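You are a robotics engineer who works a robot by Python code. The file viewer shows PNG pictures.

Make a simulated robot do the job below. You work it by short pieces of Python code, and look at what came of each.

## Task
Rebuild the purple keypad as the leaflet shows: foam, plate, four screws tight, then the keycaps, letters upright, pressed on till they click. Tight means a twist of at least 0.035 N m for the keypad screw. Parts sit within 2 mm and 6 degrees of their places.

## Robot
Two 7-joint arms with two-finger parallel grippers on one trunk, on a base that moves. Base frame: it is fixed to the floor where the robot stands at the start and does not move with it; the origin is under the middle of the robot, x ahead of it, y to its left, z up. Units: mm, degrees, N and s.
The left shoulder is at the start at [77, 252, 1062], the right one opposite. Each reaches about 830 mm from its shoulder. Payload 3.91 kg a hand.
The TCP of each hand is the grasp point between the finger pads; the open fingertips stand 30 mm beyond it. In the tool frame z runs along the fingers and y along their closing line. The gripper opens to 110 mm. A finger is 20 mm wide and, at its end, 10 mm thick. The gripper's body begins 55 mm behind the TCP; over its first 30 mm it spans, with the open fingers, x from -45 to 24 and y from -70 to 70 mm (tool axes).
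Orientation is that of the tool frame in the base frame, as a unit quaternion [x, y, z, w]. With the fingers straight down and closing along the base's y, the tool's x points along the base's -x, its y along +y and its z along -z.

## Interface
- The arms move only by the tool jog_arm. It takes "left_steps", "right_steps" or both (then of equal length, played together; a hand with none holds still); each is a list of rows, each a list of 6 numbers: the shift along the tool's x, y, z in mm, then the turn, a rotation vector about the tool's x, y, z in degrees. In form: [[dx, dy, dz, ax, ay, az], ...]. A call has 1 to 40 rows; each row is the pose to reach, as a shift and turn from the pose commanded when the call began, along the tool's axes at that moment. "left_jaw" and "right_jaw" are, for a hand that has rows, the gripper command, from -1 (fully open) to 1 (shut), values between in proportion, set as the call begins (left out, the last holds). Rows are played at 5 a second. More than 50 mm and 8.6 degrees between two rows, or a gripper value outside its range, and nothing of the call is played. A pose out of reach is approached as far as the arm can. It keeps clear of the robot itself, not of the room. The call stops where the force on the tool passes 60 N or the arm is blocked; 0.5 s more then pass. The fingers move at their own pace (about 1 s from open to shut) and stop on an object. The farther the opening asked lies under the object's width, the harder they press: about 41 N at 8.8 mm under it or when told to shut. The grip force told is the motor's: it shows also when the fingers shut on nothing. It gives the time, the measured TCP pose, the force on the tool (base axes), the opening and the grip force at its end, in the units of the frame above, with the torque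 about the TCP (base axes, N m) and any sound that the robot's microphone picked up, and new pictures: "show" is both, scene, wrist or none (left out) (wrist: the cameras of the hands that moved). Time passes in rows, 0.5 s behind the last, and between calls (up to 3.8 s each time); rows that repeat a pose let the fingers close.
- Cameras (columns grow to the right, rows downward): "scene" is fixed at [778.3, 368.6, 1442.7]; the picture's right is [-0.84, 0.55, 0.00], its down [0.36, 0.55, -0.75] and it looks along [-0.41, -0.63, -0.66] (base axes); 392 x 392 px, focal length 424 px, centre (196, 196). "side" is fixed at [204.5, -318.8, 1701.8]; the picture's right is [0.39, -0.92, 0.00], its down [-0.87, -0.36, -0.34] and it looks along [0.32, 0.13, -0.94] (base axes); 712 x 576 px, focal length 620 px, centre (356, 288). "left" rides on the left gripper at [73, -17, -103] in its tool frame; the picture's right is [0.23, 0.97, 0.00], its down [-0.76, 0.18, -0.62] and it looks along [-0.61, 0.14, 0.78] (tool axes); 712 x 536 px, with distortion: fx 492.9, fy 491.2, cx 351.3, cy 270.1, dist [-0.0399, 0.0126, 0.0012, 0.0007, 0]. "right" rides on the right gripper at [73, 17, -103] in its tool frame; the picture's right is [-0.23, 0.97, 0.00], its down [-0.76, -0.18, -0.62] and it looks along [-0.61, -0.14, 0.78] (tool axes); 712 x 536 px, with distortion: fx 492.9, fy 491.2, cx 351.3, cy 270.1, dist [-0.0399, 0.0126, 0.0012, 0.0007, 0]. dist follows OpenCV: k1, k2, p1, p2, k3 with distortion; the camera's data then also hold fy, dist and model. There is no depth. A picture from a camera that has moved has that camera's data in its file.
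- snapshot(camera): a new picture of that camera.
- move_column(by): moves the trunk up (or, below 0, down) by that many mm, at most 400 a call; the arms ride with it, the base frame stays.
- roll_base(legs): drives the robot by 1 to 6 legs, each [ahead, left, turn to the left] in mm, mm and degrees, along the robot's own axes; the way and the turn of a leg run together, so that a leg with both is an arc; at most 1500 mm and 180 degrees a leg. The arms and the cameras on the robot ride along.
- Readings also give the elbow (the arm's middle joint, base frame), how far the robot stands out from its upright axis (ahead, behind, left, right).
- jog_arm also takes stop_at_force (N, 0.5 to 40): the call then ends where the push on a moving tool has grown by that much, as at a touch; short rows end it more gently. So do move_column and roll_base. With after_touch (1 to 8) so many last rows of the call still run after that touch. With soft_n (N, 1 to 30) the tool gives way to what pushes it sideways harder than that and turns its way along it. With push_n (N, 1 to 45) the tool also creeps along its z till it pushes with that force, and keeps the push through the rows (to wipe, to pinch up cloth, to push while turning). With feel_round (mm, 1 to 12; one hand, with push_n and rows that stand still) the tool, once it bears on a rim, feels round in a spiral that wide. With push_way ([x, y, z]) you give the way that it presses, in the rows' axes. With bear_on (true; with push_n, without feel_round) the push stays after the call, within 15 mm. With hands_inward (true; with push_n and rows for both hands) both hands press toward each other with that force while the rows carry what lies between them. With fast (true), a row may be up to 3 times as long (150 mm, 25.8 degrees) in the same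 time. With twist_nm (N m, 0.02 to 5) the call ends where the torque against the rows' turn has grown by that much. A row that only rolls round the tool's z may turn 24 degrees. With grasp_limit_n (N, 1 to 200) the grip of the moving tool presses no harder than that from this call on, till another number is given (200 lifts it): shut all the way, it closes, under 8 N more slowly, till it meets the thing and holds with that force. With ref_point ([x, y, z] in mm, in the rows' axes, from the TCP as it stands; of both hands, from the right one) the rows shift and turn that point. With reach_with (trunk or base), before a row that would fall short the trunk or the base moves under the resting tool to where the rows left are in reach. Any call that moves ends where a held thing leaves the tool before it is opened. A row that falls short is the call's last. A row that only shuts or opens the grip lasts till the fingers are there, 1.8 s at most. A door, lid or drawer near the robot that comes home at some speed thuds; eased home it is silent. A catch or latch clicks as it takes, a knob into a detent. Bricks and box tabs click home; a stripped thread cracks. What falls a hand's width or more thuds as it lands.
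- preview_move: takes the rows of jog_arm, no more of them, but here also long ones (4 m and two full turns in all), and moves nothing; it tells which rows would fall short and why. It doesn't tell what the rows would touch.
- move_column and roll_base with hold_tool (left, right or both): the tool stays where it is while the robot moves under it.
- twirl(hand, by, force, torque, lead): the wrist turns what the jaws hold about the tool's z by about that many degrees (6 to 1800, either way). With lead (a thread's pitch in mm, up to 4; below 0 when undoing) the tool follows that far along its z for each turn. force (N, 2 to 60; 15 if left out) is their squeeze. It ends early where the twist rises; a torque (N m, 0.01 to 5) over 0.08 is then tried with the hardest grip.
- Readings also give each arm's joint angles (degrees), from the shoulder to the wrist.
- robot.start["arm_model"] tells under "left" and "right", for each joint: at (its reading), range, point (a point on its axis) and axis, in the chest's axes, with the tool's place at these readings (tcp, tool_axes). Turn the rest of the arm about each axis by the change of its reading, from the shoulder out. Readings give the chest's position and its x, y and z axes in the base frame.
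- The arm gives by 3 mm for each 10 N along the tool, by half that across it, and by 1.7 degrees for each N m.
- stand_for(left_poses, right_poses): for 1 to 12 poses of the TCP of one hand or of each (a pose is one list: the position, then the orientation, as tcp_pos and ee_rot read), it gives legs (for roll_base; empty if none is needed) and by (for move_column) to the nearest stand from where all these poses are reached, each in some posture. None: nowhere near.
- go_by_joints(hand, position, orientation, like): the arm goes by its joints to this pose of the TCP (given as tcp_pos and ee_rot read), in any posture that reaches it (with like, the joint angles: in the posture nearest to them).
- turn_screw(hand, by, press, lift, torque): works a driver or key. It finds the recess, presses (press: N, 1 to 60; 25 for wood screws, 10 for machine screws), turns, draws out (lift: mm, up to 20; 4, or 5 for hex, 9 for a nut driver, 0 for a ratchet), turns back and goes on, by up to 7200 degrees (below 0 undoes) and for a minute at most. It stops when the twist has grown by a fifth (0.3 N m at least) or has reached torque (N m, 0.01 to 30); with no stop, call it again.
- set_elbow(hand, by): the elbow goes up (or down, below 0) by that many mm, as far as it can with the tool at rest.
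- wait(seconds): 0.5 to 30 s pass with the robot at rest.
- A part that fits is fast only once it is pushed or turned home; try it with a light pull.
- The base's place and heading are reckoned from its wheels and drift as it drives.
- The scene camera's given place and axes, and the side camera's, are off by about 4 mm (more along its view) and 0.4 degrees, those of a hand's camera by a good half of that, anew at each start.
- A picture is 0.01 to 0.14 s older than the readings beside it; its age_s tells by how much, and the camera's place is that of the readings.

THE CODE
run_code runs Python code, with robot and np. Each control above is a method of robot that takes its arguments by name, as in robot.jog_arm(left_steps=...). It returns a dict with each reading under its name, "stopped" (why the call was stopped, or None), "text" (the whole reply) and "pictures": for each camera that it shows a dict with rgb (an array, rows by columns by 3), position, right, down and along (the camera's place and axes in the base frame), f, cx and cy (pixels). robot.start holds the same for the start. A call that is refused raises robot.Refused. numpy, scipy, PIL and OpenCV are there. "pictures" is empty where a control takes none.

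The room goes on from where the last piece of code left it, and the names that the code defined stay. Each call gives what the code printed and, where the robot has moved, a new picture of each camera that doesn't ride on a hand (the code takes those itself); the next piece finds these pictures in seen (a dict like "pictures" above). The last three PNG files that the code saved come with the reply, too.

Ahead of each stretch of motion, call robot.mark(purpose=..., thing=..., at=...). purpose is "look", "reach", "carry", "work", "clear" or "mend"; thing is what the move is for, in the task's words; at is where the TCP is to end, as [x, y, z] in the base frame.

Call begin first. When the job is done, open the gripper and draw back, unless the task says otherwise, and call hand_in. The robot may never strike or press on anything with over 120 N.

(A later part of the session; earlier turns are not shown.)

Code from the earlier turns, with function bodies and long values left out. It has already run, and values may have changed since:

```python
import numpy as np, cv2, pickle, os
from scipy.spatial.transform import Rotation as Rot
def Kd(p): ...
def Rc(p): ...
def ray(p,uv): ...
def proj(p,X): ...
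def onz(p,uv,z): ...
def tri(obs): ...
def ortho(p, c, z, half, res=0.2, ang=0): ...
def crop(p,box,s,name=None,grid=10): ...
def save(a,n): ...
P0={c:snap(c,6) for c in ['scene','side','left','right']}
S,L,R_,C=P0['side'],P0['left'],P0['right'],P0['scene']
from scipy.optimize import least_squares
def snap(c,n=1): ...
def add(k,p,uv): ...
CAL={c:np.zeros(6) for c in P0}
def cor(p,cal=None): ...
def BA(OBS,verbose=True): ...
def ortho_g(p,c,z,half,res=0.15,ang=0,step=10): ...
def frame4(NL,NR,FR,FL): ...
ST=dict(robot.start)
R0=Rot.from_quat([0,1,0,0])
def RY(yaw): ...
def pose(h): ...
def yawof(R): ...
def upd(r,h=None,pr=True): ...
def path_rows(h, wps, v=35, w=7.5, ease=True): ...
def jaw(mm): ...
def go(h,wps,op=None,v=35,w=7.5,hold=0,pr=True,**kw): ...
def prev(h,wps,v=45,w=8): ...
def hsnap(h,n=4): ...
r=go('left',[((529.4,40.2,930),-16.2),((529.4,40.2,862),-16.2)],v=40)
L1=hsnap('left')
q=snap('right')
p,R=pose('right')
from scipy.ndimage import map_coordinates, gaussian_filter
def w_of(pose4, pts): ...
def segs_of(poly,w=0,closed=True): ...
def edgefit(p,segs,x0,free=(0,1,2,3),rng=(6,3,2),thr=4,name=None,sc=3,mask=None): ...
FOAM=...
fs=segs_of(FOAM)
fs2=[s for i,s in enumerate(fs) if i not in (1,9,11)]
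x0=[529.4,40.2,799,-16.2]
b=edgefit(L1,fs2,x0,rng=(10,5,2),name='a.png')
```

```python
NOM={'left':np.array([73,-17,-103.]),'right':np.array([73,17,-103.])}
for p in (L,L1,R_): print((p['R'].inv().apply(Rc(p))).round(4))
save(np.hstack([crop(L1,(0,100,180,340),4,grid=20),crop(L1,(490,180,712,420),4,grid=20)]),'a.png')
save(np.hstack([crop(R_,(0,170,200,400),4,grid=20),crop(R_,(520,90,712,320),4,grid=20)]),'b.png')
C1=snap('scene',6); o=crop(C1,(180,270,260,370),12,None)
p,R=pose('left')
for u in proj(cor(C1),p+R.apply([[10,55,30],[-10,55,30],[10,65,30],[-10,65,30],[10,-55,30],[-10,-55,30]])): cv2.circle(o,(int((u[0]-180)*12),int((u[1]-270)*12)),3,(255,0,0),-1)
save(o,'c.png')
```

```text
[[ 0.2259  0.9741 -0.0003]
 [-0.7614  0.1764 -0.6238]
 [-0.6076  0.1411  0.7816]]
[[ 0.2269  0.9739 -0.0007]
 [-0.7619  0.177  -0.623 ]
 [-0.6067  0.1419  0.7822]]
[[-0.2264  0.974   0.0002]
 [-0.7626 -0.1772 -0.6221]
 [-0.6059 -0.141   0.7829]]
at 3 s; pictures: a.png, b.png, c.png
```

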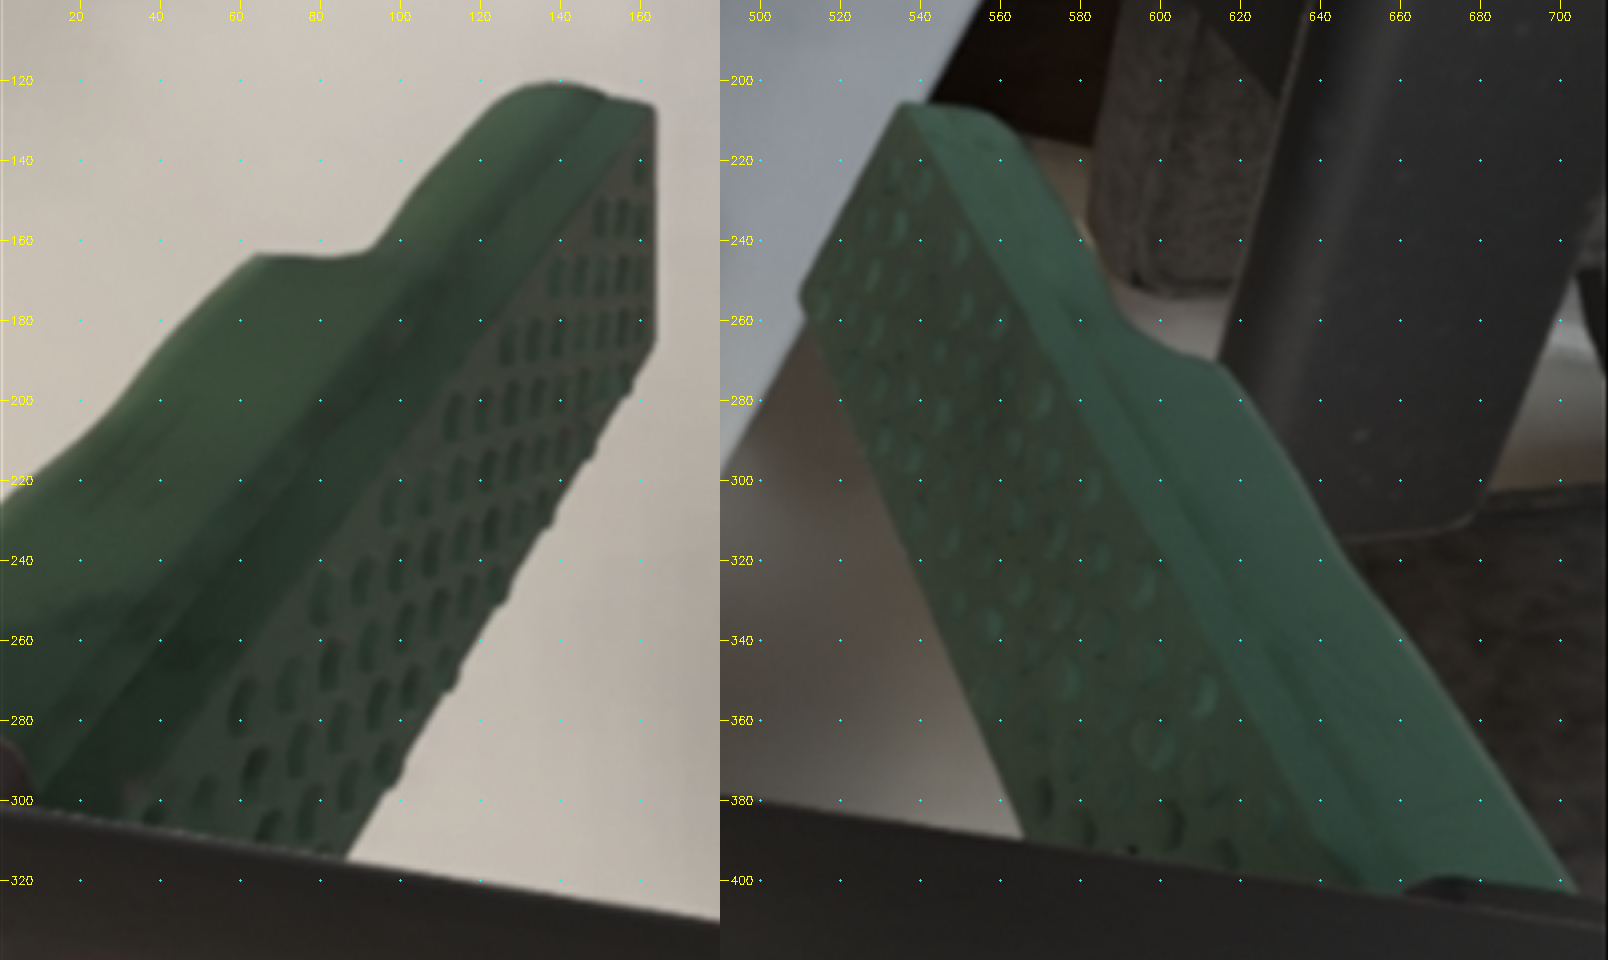

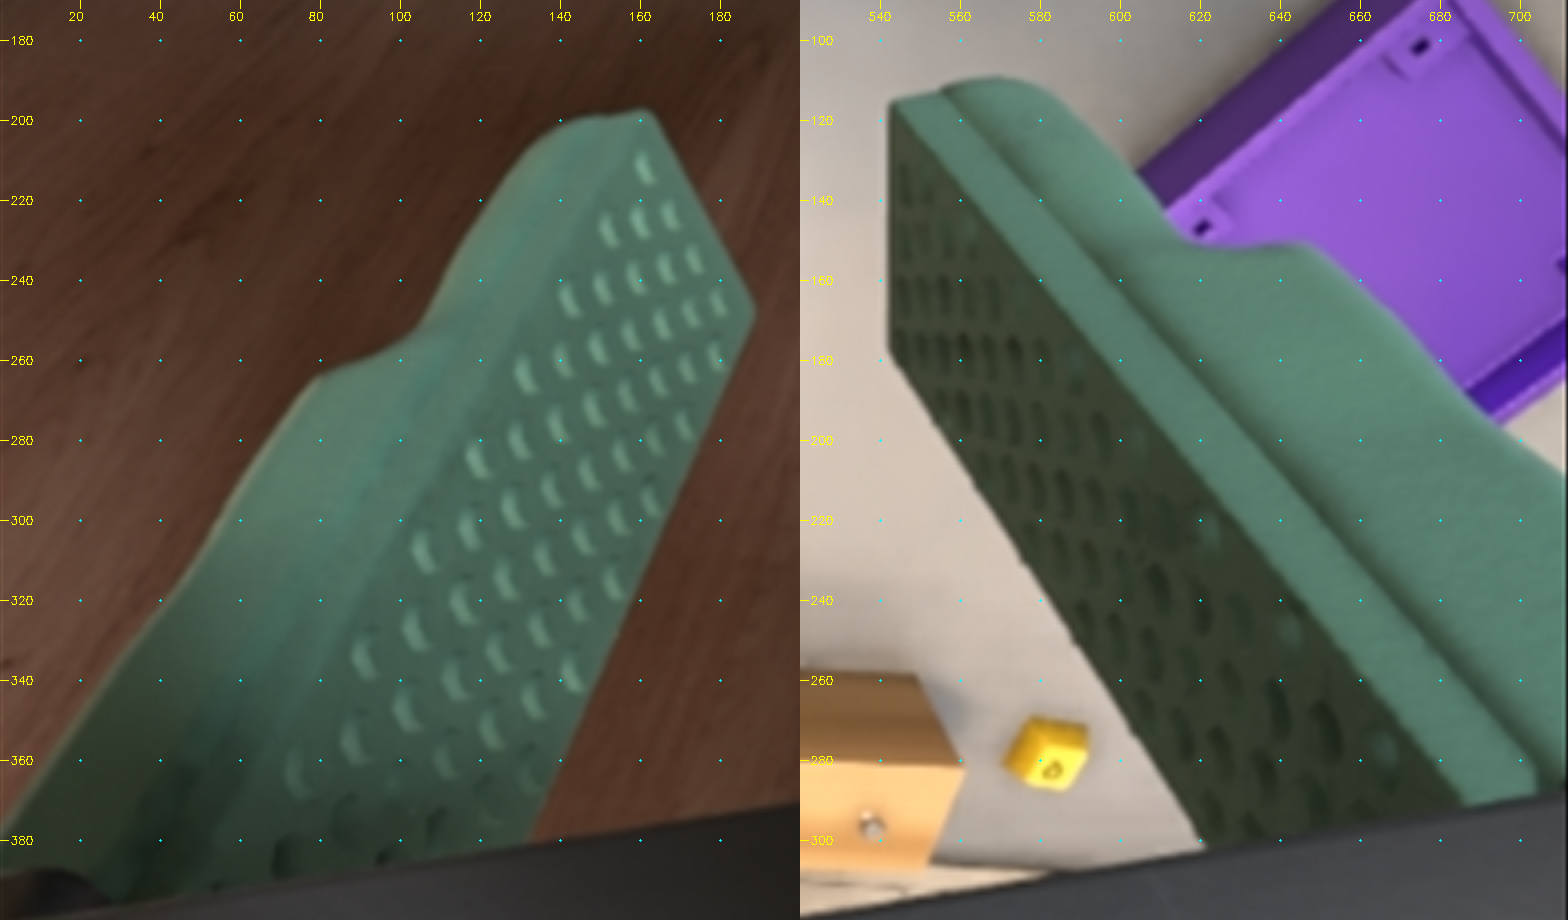

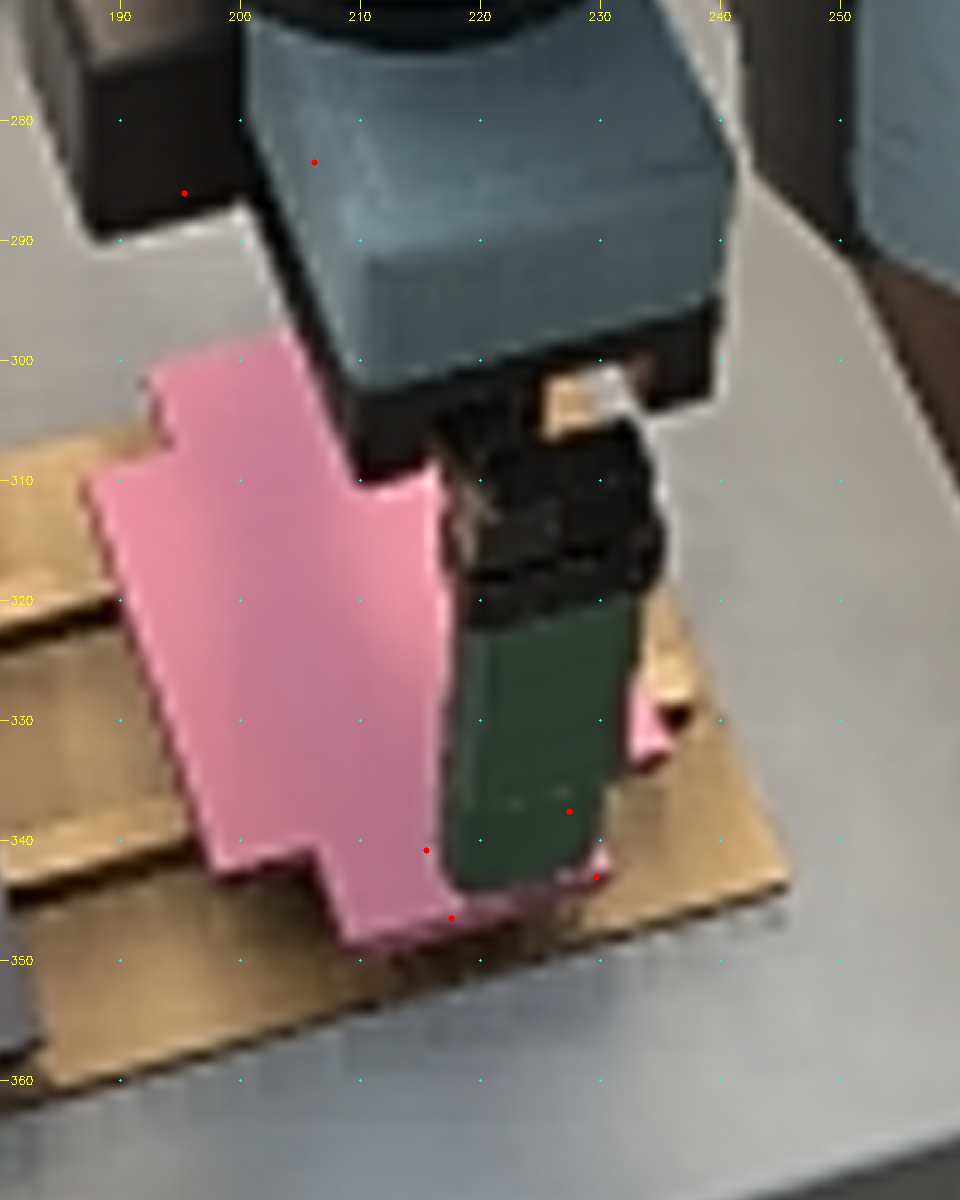

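```python
MT={'left':np.array([[0.2264,0.974,0],[-0.762,0.177,-0.623],[-0.6068,0.1412,0.7822]]),'right':np.array([[-0.2264,0.974,0],[-0.762,-0.177,-0.623],[-0.6068,-0.1412,0.7822]])}
def toolcam(h):
    p={k:P0[h][k] for k in ('f','fy','cx','cy','dist','cam')}; p['position']=NOM[h].copy(); p['right'],p['down'],p['along']=MT[h]; return p
FT={'left':[(110.1,1,1,(535.3,204.7)),(110.1,-1,1,(508.8,254.3)),(110.1,1,-1,(164,125.5)),(110.1,-1,-1,(164,186))],
    'right':[(109.8,1,1,(542,115)),(109.8,-1,1,(542,177.5)),(109.8,1,-1,(162.5,196.5)),(109.8,-1,-1,(189.3,247.5))]}
def calft(h,dl=0.7,sd=0.01):
    def res(x):
        q=cor(toolcam(h),{h:x[:6]})
        r=[(proj(q,[sx*x[6],sy*(o/2+x[7]),30])-np.array(uv))/0.4 for o,sx,sy,uv in FT[h]]
        return np.r_[np.concatenate(r),x[:3]/5,x[3:6]/.25,(x[7]-dl)/sd]
    s=least_squares(res,np.r_[np.zeros(6),10,dl]); print(h,s.x.round(2),s.fun.round(1)); return s.x[:6]
for h in FT:
    for dl in (0,1.5,0.7): c=calft(h,dl)
    CAL[h]=c
def retcp(p):
    if 'pos_rep' not in p: p['pos_rep']=p['position'].copy()
    Rt=Rot.from_matrix(Rc(p).T@MT[p['cam']]); p['Rt']=Rt
    p['position']=p['tcp']+Rt.apply(NOM[p['cam']]); p['dcam']=p['pos_rep']-p['position']; return p
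for p in (L,L1,R_): retcp(p); print(p['dcam'].round(1))
def hsnap(h,n=4):
    p=snap(h,n); p['tcp'],p['R']=pose(h); p['open']=ST[h+'_opening']; retcp(p); print('dcam',p['dcam'].round(1),'ypr cam',yawof(p['Rt']).round(2)); return p
a=edgefit(L,fs2,x0,rng=(6,3,2)); b=edgefit(L1,fs2,x0,rng=(10,5,2))
```

```text
left [-0.   -1.64  3.61  0.03 -0.02 -0.16  9.65  0.  ] [ 0.   0.2 -0.  -0.4  0.2 -0.1 -0.2  0.3 -0.  -0.3  0.7  0.1 -0.1 -0.6  0. ]
left [-0.01 -1.03 -0.39  0.03 -0.02 -0.15  9.92  1.5 ] [ 0.   0.2  0.  -0.4  0.2 -0.1 -0.2  0.3 -0.  -0.2 -0.1  0.1 -0.1 -0.6 -0. ]
left [-0.01 -1.35  1.74  0.03 -0.02 -0.16  9.78  0.7 ] [ 0.   0.2 -0.  -0.4  0.2 -0.1 -0.2  0.3 -0.  -0.3  0.3  0.1 -0.1 -0.6  0. ]
right [0.45 0.32 7.26 0.05 0.02 0.05 9.58 0.  ] [ 0.2 -0.1 -0.2  0.2 -0.3  0.3  0.4 -0.4  0.1  0.1  1.5  0.2  0.1  0.2  0. ]
right [0.46 0.99 3.34 0.05 0.02 0.05 9.84 1.5 ] [ 0.2 -0.1 -0.2  0.2 -0.3  0.3  0.4 -0.4  0.1  0.2  0.7  0.2  0.1  0.2  0. ]
right [0.45 0.63 5.43 0.05 0.02 0.05 9.7  0.7 ] [ 0.2 -0.1 -0.2  0.2 -0.3  0.3  0.4 -0.4  0.1  0.1  1.1  0.2  0.1  0.2  0. ]
[-0.3  0.5 -1. ]
[-0.5 -0.2  2.6]
[-1.  -0.3  1.2]
fit [530.28  39.43 797.23 -16.05] n 187 mad 0.01 seg [-0.1, 0.0, 0.0, 0.1, 0.0, 0.0, -0.0, -0.0, -0.1]
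fit [530.95  40.68 796.6  -15.99] n 187 mad 0.12 seg [0.2, -0.1, -0.0, 0.3, -0.0, 0.3, 0.1, 0.0, -0.1]
at 3 s; pictures: none, as the robot has not moved
```

```python
robot.mark(purpose='reach',thing='foam',at=[530.9,40.7,824.2])
r=go('left',[((530.9,40.7,824.2),-16.05)],op=104,v=15)
L2=hsnap('left'); b=edgefit(L2,[s for i,s in enumerate(fs) if i in (0,3,4,5,6,7,10)],b,rng=(10,5,2))
def intool(p,x):
    return np.r_[p['Rt'].inv().apply(np.array(x[:3])-p['tcp']),x[3]-yawof(p['Rt'])[0]].round(2)
print(intool(L2,b))
crop(L2,(100,0,660,420),2.5,'a.png',20)
```

```text
left t 4.0 pos [529.4  41.  824.5] ypr [-16.1   -0.02  -0.11] F [-0.5, 0.2, -0.4] T [0.0, 0.0, 0.03] open 103.7 gf 0.0 J [121.6, 16.8, -96.8, 88.1, -90.4, 82.8, -124.7] stopped: None
  extra {"left joints allow a turn about the tool's z of": [40.0, -290.0]}
dcam [ 0.8 -1.4  0.6] ypr cam [-16.05  -0.02  -0.14]
fit [530.28  41.15 797.59 -15.91] n 123 mad 0.15 seg [0.1, 0.2, -0.0, -0.1, 0.2, 0.4, 0.0]
[-0.79  0.45 26.91  0.13]
at 4 s; pictures: scene, side, a.png
```

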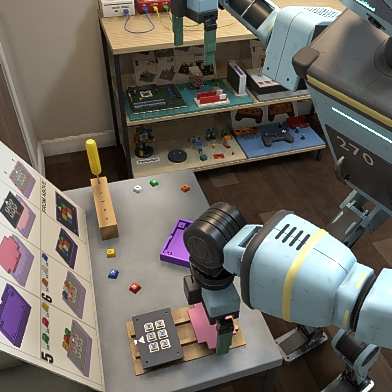

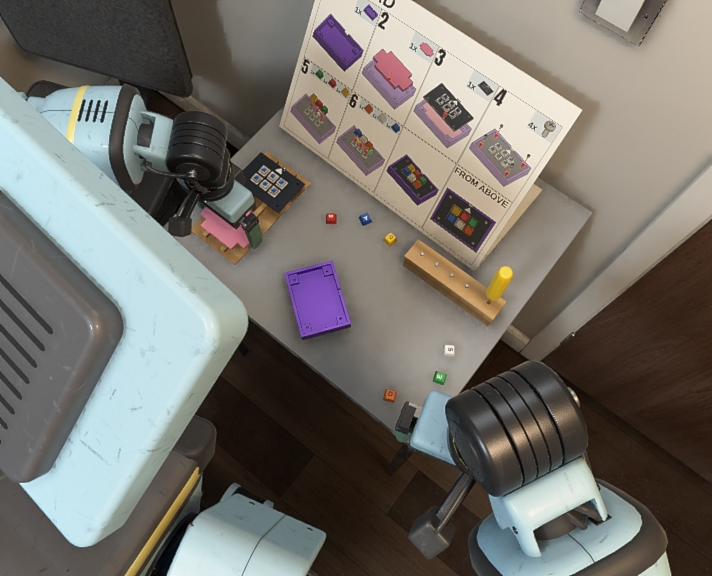

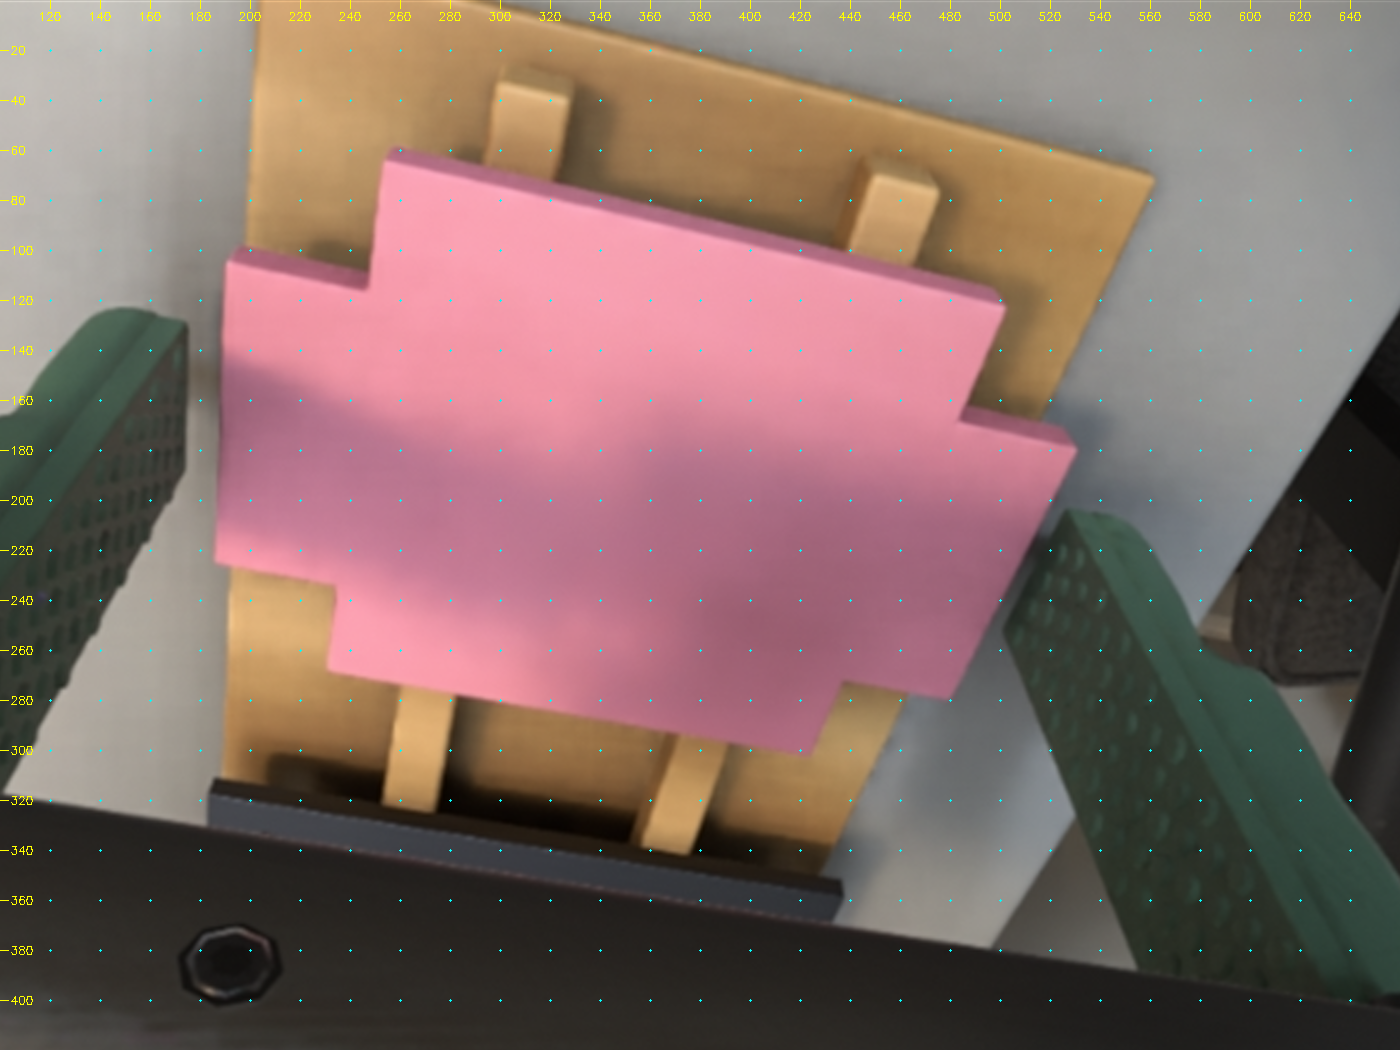

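```python
def grip(h,lim,n=1):
    return upd(robot.jog_arm(**{h+'_steps':[[0]*6]*n,h+'_jaw':1.0},grasp_limit_n=lim),h)
r=grip('left',10)
L3=hsnap('left'); fs3=[s for i,s in enumerate(fs) if i in (0,3,4,5,6,7,10)]; b=edgefit(L3,fs3,b,rng=(10,5,2)); print(intool(L3,b))
crop(L3,(100,0,660,420),2.5,'a.png',20)
```

```text
left t 5.0 pos [529.2  40.8 824.4] ypr [-15.99  -0.2    0.26] F [0.1, 0.2, -0.2] T [0.01, -0.01, 0.0] open 96.4 gf 7.2 J [121.7, 16.7, -97.0, 88.2, -90.7, 83.0, -124.5] stopped: None
  extra {'left_mean force': [-0.19, 0.02, 0.23], 'right_mean force': [0.15, -0.08, -0.05], "left joints allow a turn about the tool's z of": [40.0, -290.0]}
dcam [ 1.1 -1.   0.3] ypr cam [-16.05  -0.22   0.33]
fit [530.05  40.83 797.63 -15.95] n 123 mad 0.13 seg [0.1, 0.1, -0.1, -0.1, 0.0, 0.4, 0.0]
[-0.71  0.11 26.77  0.11]
at 5 s; pictures: scene, side, a.png
```

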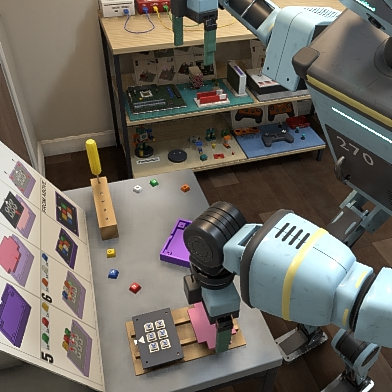

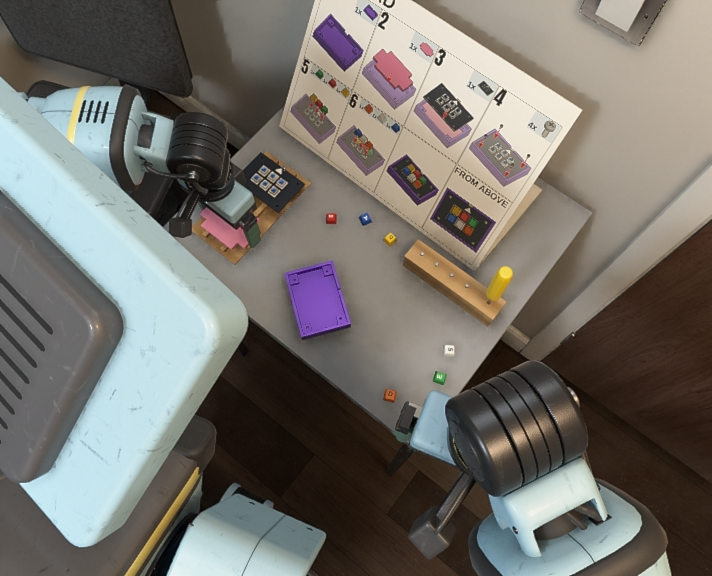

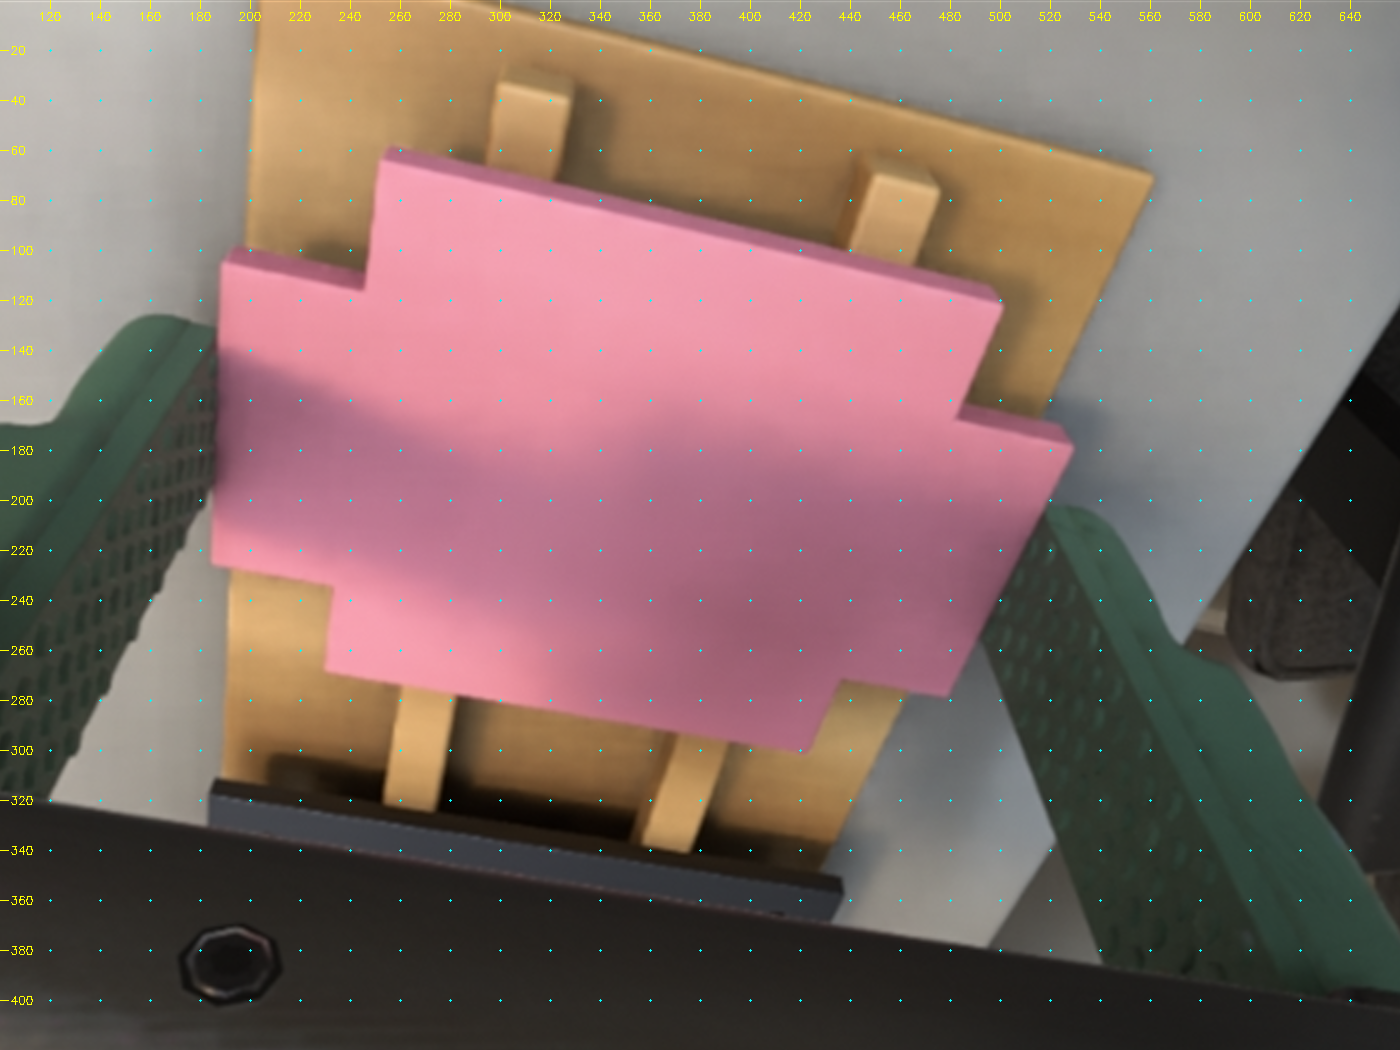

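```python
CMD={'right':[np.array([289.2,-392.9,1095.0]),R0]}
pc=np.array([429.4,-49.6,1126.8]); Rcm=R0
for pr_,q_,tp,ty in (((429.5,-49.8,1127.2),[-0.001,1,0,-0.001],(529.4,40.2,862),-16.2),((531.8,40.8,861.9),[0.14,0.99,-0.001,0],(530.9,40.7,824.2),-16.05)):
    Rr=Rot.from_quat(q_); pc=pc+Rcm.apply(Rr.inv().apply(np.array(tp)-pr_)); Rcm=Rcm*Rr.inv()*RY(ty)
print(pc,yawof(Rcm))
CMD['left']=[np.array([529.7,40.3,824.6]),Rcm]
def rpose(h): return np.array(ST[h+'_tcp_pos'],float),Rot.from_quat(ST[h+'_ee_rot'])
def pose(h): return CMD[h][0].copy(),CMD[h][1]
def upd(r,h=None,pr=True):
    ST.update({k:v for k,v in r.items() if k!='pictures'})
    if pr:
        for hh in ([h] if h else ['left','right']):
            p,R=rpose(hh); print(hh,'t',r.get('time_s'),'pos',p,'ypr',yawof(R).round(2),'F',ST[hh+'_force'],'T',ST[hh+'_torque'],'open',ST[hh+'_opening'],'gf',ST[hh+'_grasp_force'],'J',np.round(ST[hh+'_joint angles']).astype(int),'stopped:',r.get('stopped'))
        ex={k:v for k,v in r.items() if k not in robot.start}
        if ex: print('  extra',ex)
    return r
def go(h,wps,op=None,v=35,w=7.5,hold=0,pr=True,**kw):
    rows=path_rows(h,wps,v,w); rows+= [rows[-1]]*hold
    a={h+'_steps':rows}
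    if op is not None: a[h+'_jaw']=jaw(op)
    r=upd(robot.jog_arm(**a,**kw),h,pr)
    p,R=wps[-1]; CMD[h]=[np.array(p,float),R if isinstance(R,Rot) else RY(R)]
    if r.get('stopped') or 'push_n' in kw: CMD[h][0]=rpose(h)[0]
    return r
def hsnap(h,n=4):
    p=snap(h,n); p['tcp'],p['Rt']=pose(h); p['R']=p['Rt']; p['open']=ST[h+'_opening']
    Rr=Rot.from_matrix(Rc(p).T@MT[h]); pr=p['position']-Rr.apply(NOM[h])
    print('  read-cmd',(rpose(h)[0]-p['tcp']).round(1),'cam-cmd',(pr-p['tcp']).round(1),'rot',np.degrees((Rr*p['Rt'].inv()).as_rotvec()).round(2))
    p['position']=p['tcp']+p['Rt'].apply(NOM[h]); p['right'],p['down'],p['along']=p['Rt'].apply(MT[h]); return p
robot.mark(purpose='carry',thing='foam',at=[464.2,-142.3,830])
r=go('left',[((529.7,40.3,850),-16.05),((520,15,866),-20),((472,-122,866),-48),((464.2,-142.3,850),-51.7)],v=30)
L4=hsnap('left')
crop(L4,(100,0,660,420),2.5,'a.png',20)
```

```text
[529.19587122  40.17744392 824.09843167] [-16.26647413  -0.09408405   0.1454807 ]
left t 7.2 pos [ 462.8 -141.6  850.5] ypr [-51.44   0.1    0.21] F [-0.4, -0.3, 0.5] T [-0.03, -0.01, 0.0] open 96.4 gf 6.4 J [ 123  -11  -95   72  -88   86 -148] stopped: None
  extra {"left joints allow a turn about the tool's z of": [20.0, -320.0]}
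  read-cmd [-1.4  0.7  0.5] cam-cmd [0.1 1.6 0.6] rot [ 0.15 -0.02  0.32]
at 7 s; pictures: scene, side, a.png
```

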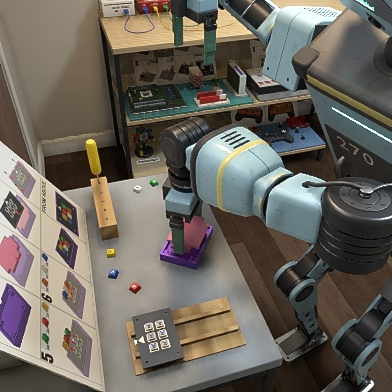

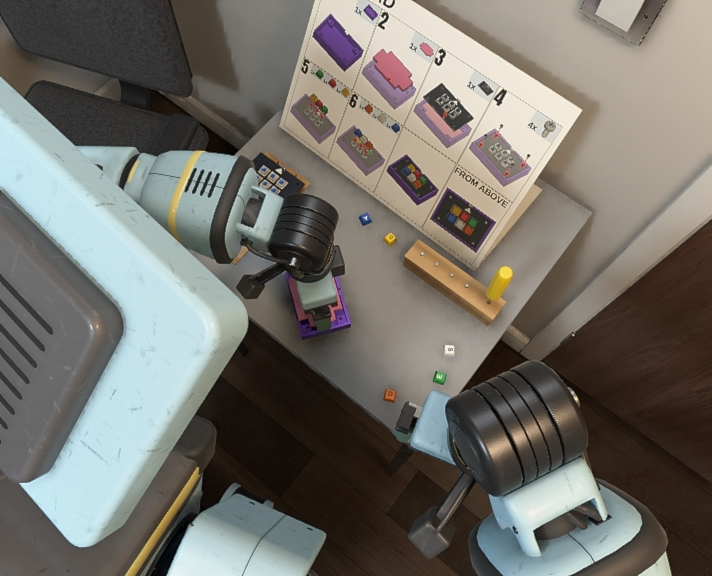

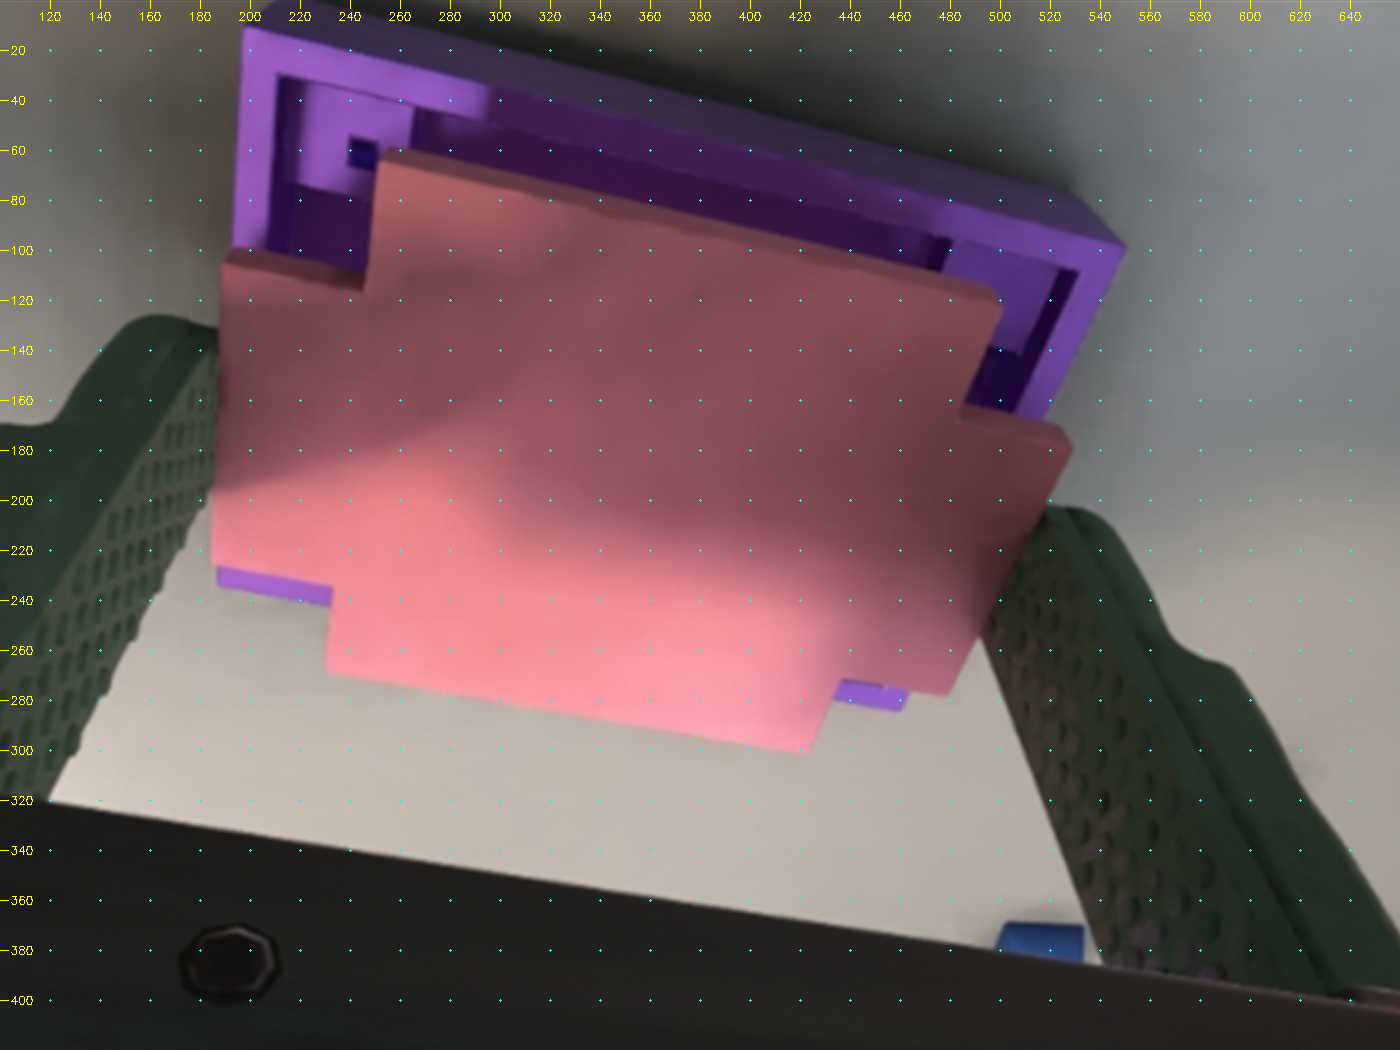

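```python
def ptfit(p,pts,uvs,x0,free=(0,1,2,3)):
    x=np.array(x0,float); free=list(free)
    def res(y):
        xx=x.copy(); xx[free]=y; return (proj(cor(p),w_of(xx,pts))-np.array(uvs)).ravel()
    s=least_squares(res,x[free]); x[free]=s.x; print('ptfit',x.round(2),s.fun.round(1)); return x
def loc(x,Pw):
    a=np.radians(x[3]); d=np.array(Pw)-x[:3]
    return np.stack([d@[np.sin(a),-np.cos(a),0],d@[np.cos(a),np.sin(a),0],d[...,2]],-1)
RIM=[(54,-39,0),(-54,-39,0),(54,39,0),(-54,39,0)]
uv=[(197.6,10.8),(551.2,98.8),(186.4,233.6),(460.4,284.8)]
cs=ptfit(L4,RIM,uv,[464,-142.6,800,-51.6]); ptfit(L4,RIM,uv,[464,-142.6,800,-51.6,0,0],range(6))
RS=[((54,-39,0),(54,-16,0)),((54,-39,0),(30,-39,0)),((-54,-39,0),(-54,-16,0)),((-54,-39,0),(-36,-39,0)),((54,39,0),(38,39,0)),((-54,39,0),(-44,39,0))]
cs=edgefit(L4,RS,cs,rng=(3,2))
print(loc(cs,onz(cor(L4),[(210.8,29.2),(532,108.4)],cs[2])).round(2))
fb=edgefit(L4,fs3,[464.6,-142.8,823.2,-51.6],rng=(6,3,2)); print(intool(L4,fb)); print(loc(cs,fb[:3]),fb[3]-cs[3])
```

```text
ptfit [ 466.59 -143.98  799.19  -51.89] [-0.4 -0.5 -0.1  0.2  1.   0.2 -0.3  0.3]
ptfit [ 466.63 -143.92  799.25  -51.97   -0.02   -0.29] [-0.3 -0.5 -0.   0.2  0.8  0.5 -0.4  0. ]
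fit [ 466.56 -144.02  799.18  -51.93] n 94 mad 0.09 seg [-0.0, 0.1, -0.1, -0.0, -0.7, -0.1]
[[ 49.91 -34.82   0.  ]
 [-49.59 -34.84   0.  ]]
fit [ 464.63 -142.63  823.45  -51.36] n 123 mad 0.21 seg [0.2, -0.1, -0.5, -0.0, 0.8, 0.5, -0.2]
[-0.52  0.13 26.55  0.34]
[ 0.66611838 -2.28388575 24.27454831] 0.5694954805178369
at 7 s; pictures: none, as the robot has not moved
```

```python
off=np.array([-0.71,0.11,0])
yw=cs[3]-0.11; t=cs[:3]-RY(yw).apply(off); t[2]=833.3
r=go('left',[(t,yw)],v=10)
L5=hsnap('left')
RS2=[((54,-39,0),(54,-14,0)),((54,-39,0),(30,-39,0)),((-54,-39,0),(-54,-14,0)),((-54,-39,0),(-36,-39,0)),((54,39,0),(38,39,0)),((-54,39,0),(-38,39,0)),((54,39,0),(54,25,0)),((-54,39,0),(-54,22,0))]
cs=edgefit(L5,RS2,cs,rng=(6,3,2),name='a.png',sc=3); print(intool(L5,cs))
```

```text
left t 8.0 pos [ 464.8 -143.3  833.9] ypr [-51.85   0.15   0.05] F [0.7, 0.4, -0.6] T [-0.03, 0.01, -0.01] open 96.4 gf 6.4 J [ 121  -12  -96   71  -89   84 -149] stopped: None
  extra {"left joints allow a turn about the tool's z of": [20.0, -320.0]}
  read-cmd [-1.2  0.2  0.6] cam-cmd [-1.3 -1.3 -0.1] rot [ 0.09 -0.03  0.04]
fit [ 466.57 -142.13  799.31  -51.86] n 126 mad 0.14 seg [0.2, -0.0, 0.0, -0.0, -0.6, -0.3, 0.8, 0.1]
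[ 0.77  1.27 33.99  0.17]
at 8 s; pictures: scene, side, a.png
```

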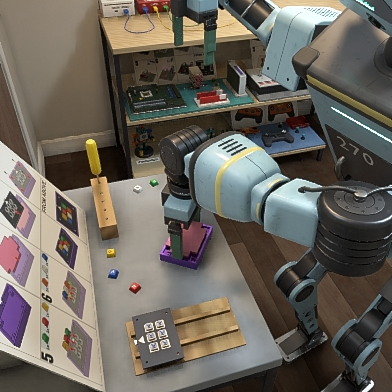

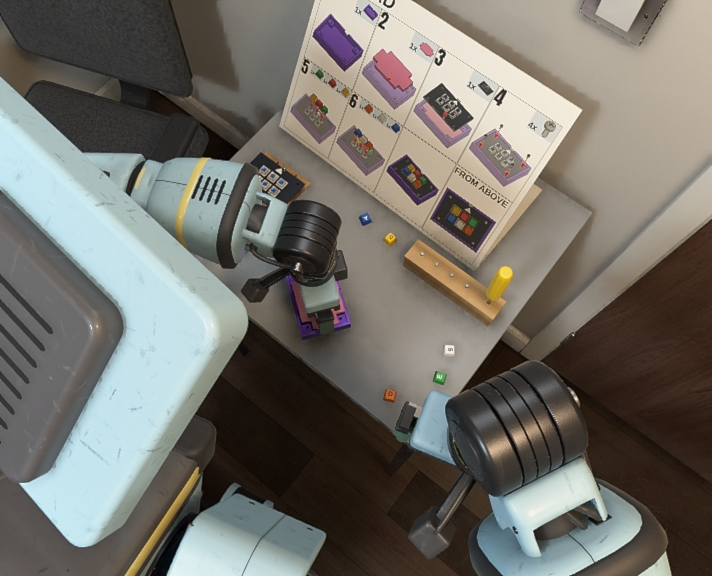

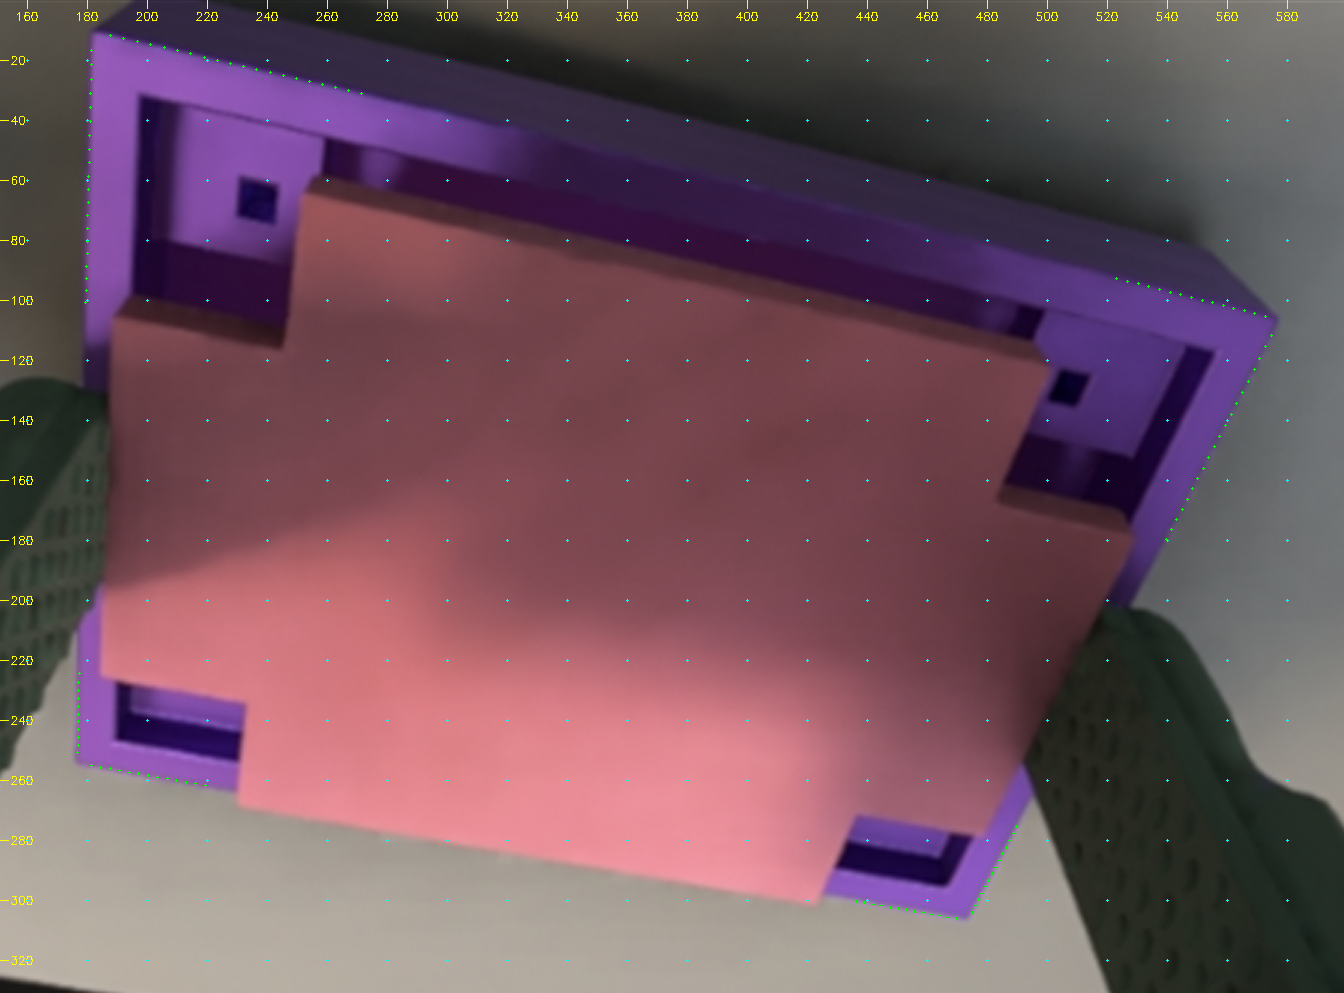

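```python
yw=cs[3]-0.11; t=cs[:3]-RY(yw).apply(off); t[2]=832.0
r=go('left',[(t,yw)],v=10)
L6=hsnap('left')
cs=edgefit(L6,RS2,cs,rng=(6,3,2),name='a.png',sc=3); print(intool(L6,cs))
```

```text
left t 8.5 pos [ 465.7 -141.6  832.3] ypr [-51.85   0.05   0.1 ] F [-0.8, -0.4, 0.2] T [-0.02, 0.03, 0.01] open 96.4 gf 6.4 J [ 121  -11  -96   72  -89   84 -149] stopped: None
  extra {"left joints allow a turn about the tool's z of": [20.0, -320.0]}
  read-cmd [-0.3  0.   0.3] cam-cmd [0.7 0.1 0.2] rot [-0.01 -0.15  0.1 ]
fit [ 465.82 -141.65  799.32  -51.77] n 126 mad 0.13 seg [0.1, -0.0, 0.1, 0.0, -0.5, -0.5, 1.0, 0.1]
[ 0.13 -0.19 32.68  0.21]
at 9 s; pictures: scene, side, a.png
```

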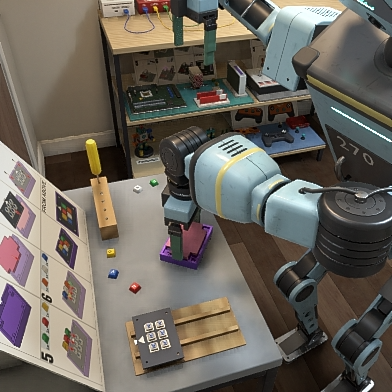

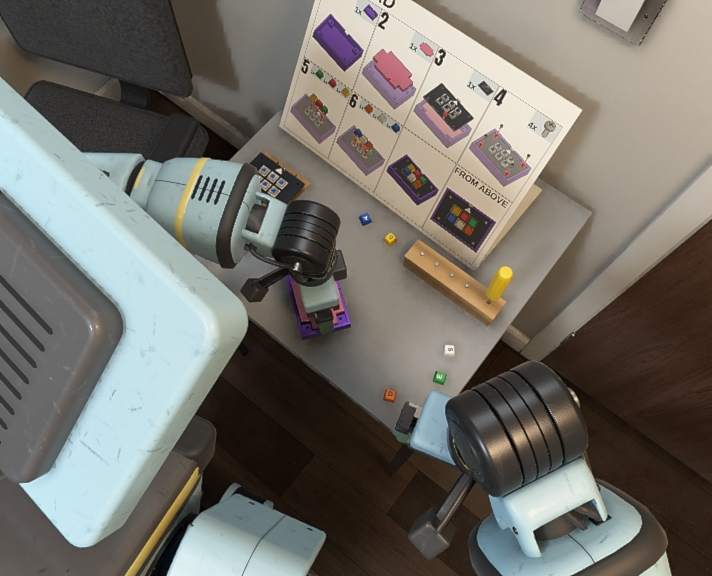

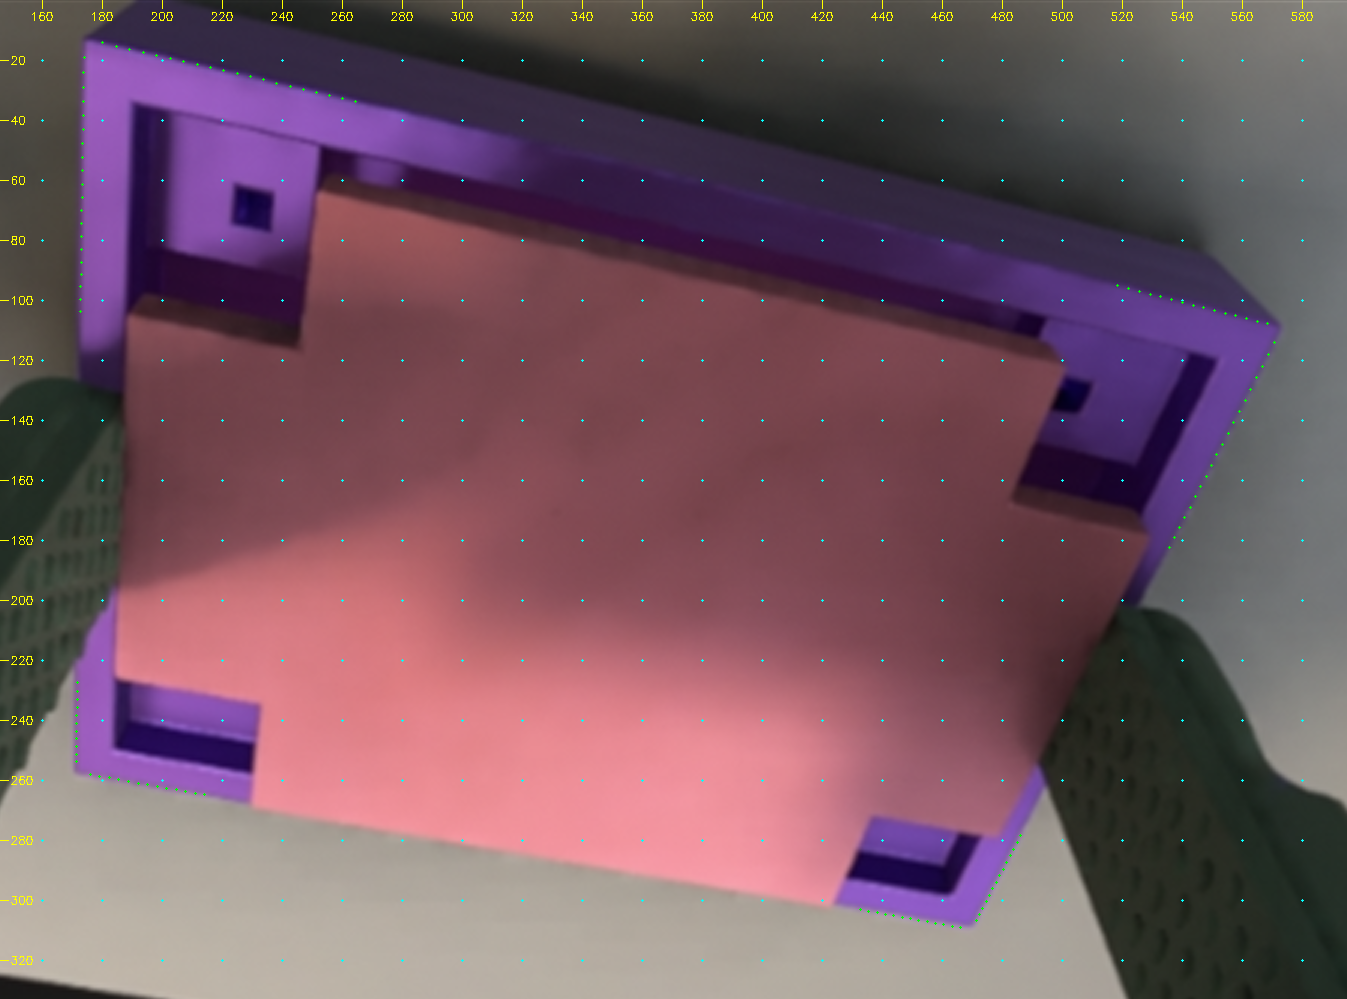

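```python
yw=cs[3]-0.11; t=cs[:3]-RY(yw).apply(off); t[2]=831.3; t2=t.copy(); t2[2]=828.0
r=go('left',[(t,yw),(t2,yw)],v=1.0,stop_at_force=2.5)
print(r['text'][-400:])
L7=hsnap('left')
cs7=edgefit(L7,RS2,cs,rng=(6,3,2),name='a.png',sc=3); print(intool(L7,cs7))
```

```text
left t 9.9 pos [ 465.7 -142.   831.1] ypr [-51.85   0.05   0.1 ] F [0.5, -1.0, 1.0] T [-0.02, 0.01, 0.02] open 96.4 gf 6.0 J [ 121  -11  -96   71  -89   84 -149] stopped: stopped in row 4 (left hand): the force on the tool changed by as much as was asked; the commanded pose now lies on the row's line, as far along as the tool got
  extra {"left joints allow a turn about the tool's z of": [20.0, -320.0], 'stopped in row 4 (left hand)': "the force on the tool changed by as much as was asked; the commanded pose now lies on the row's line, as far along as the tool got"}
0]
trunk travel left (down, up): [-324.0, 191.0]
robot x, y, heading: [-2.1, 4.5, -0.2]
stands out: [524.0, 312.0, 317.0, 650.0]
chest position: [60.5, 0.8, 1071.0]
chest axes: [[0.845, 0.0, -0.5347], [0.0, 1.0, 0.0], [0.5347, 0.0, 0.845]]
stopped in row 4 (left hand): the force on the tool changed by as much as was asked; the commanded pose now lies on the row's line, as far along as the tool got
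  read-cmd [0. 0. 0.] cam-cmd [ 0.2 -0.  -1.3] rot [0.09 0.04 0.06]
fit [ 465.27 -142.45  799.74  -51.72] n 125 mad 0.13 seg [0.1, -0.0, 0.0, -0.0, -0.5, -0.4, 0.7, 0.1]
[-0.09 -0.61 31.36  0.16]
at 10 s; pictures: scene, side, a.png
```

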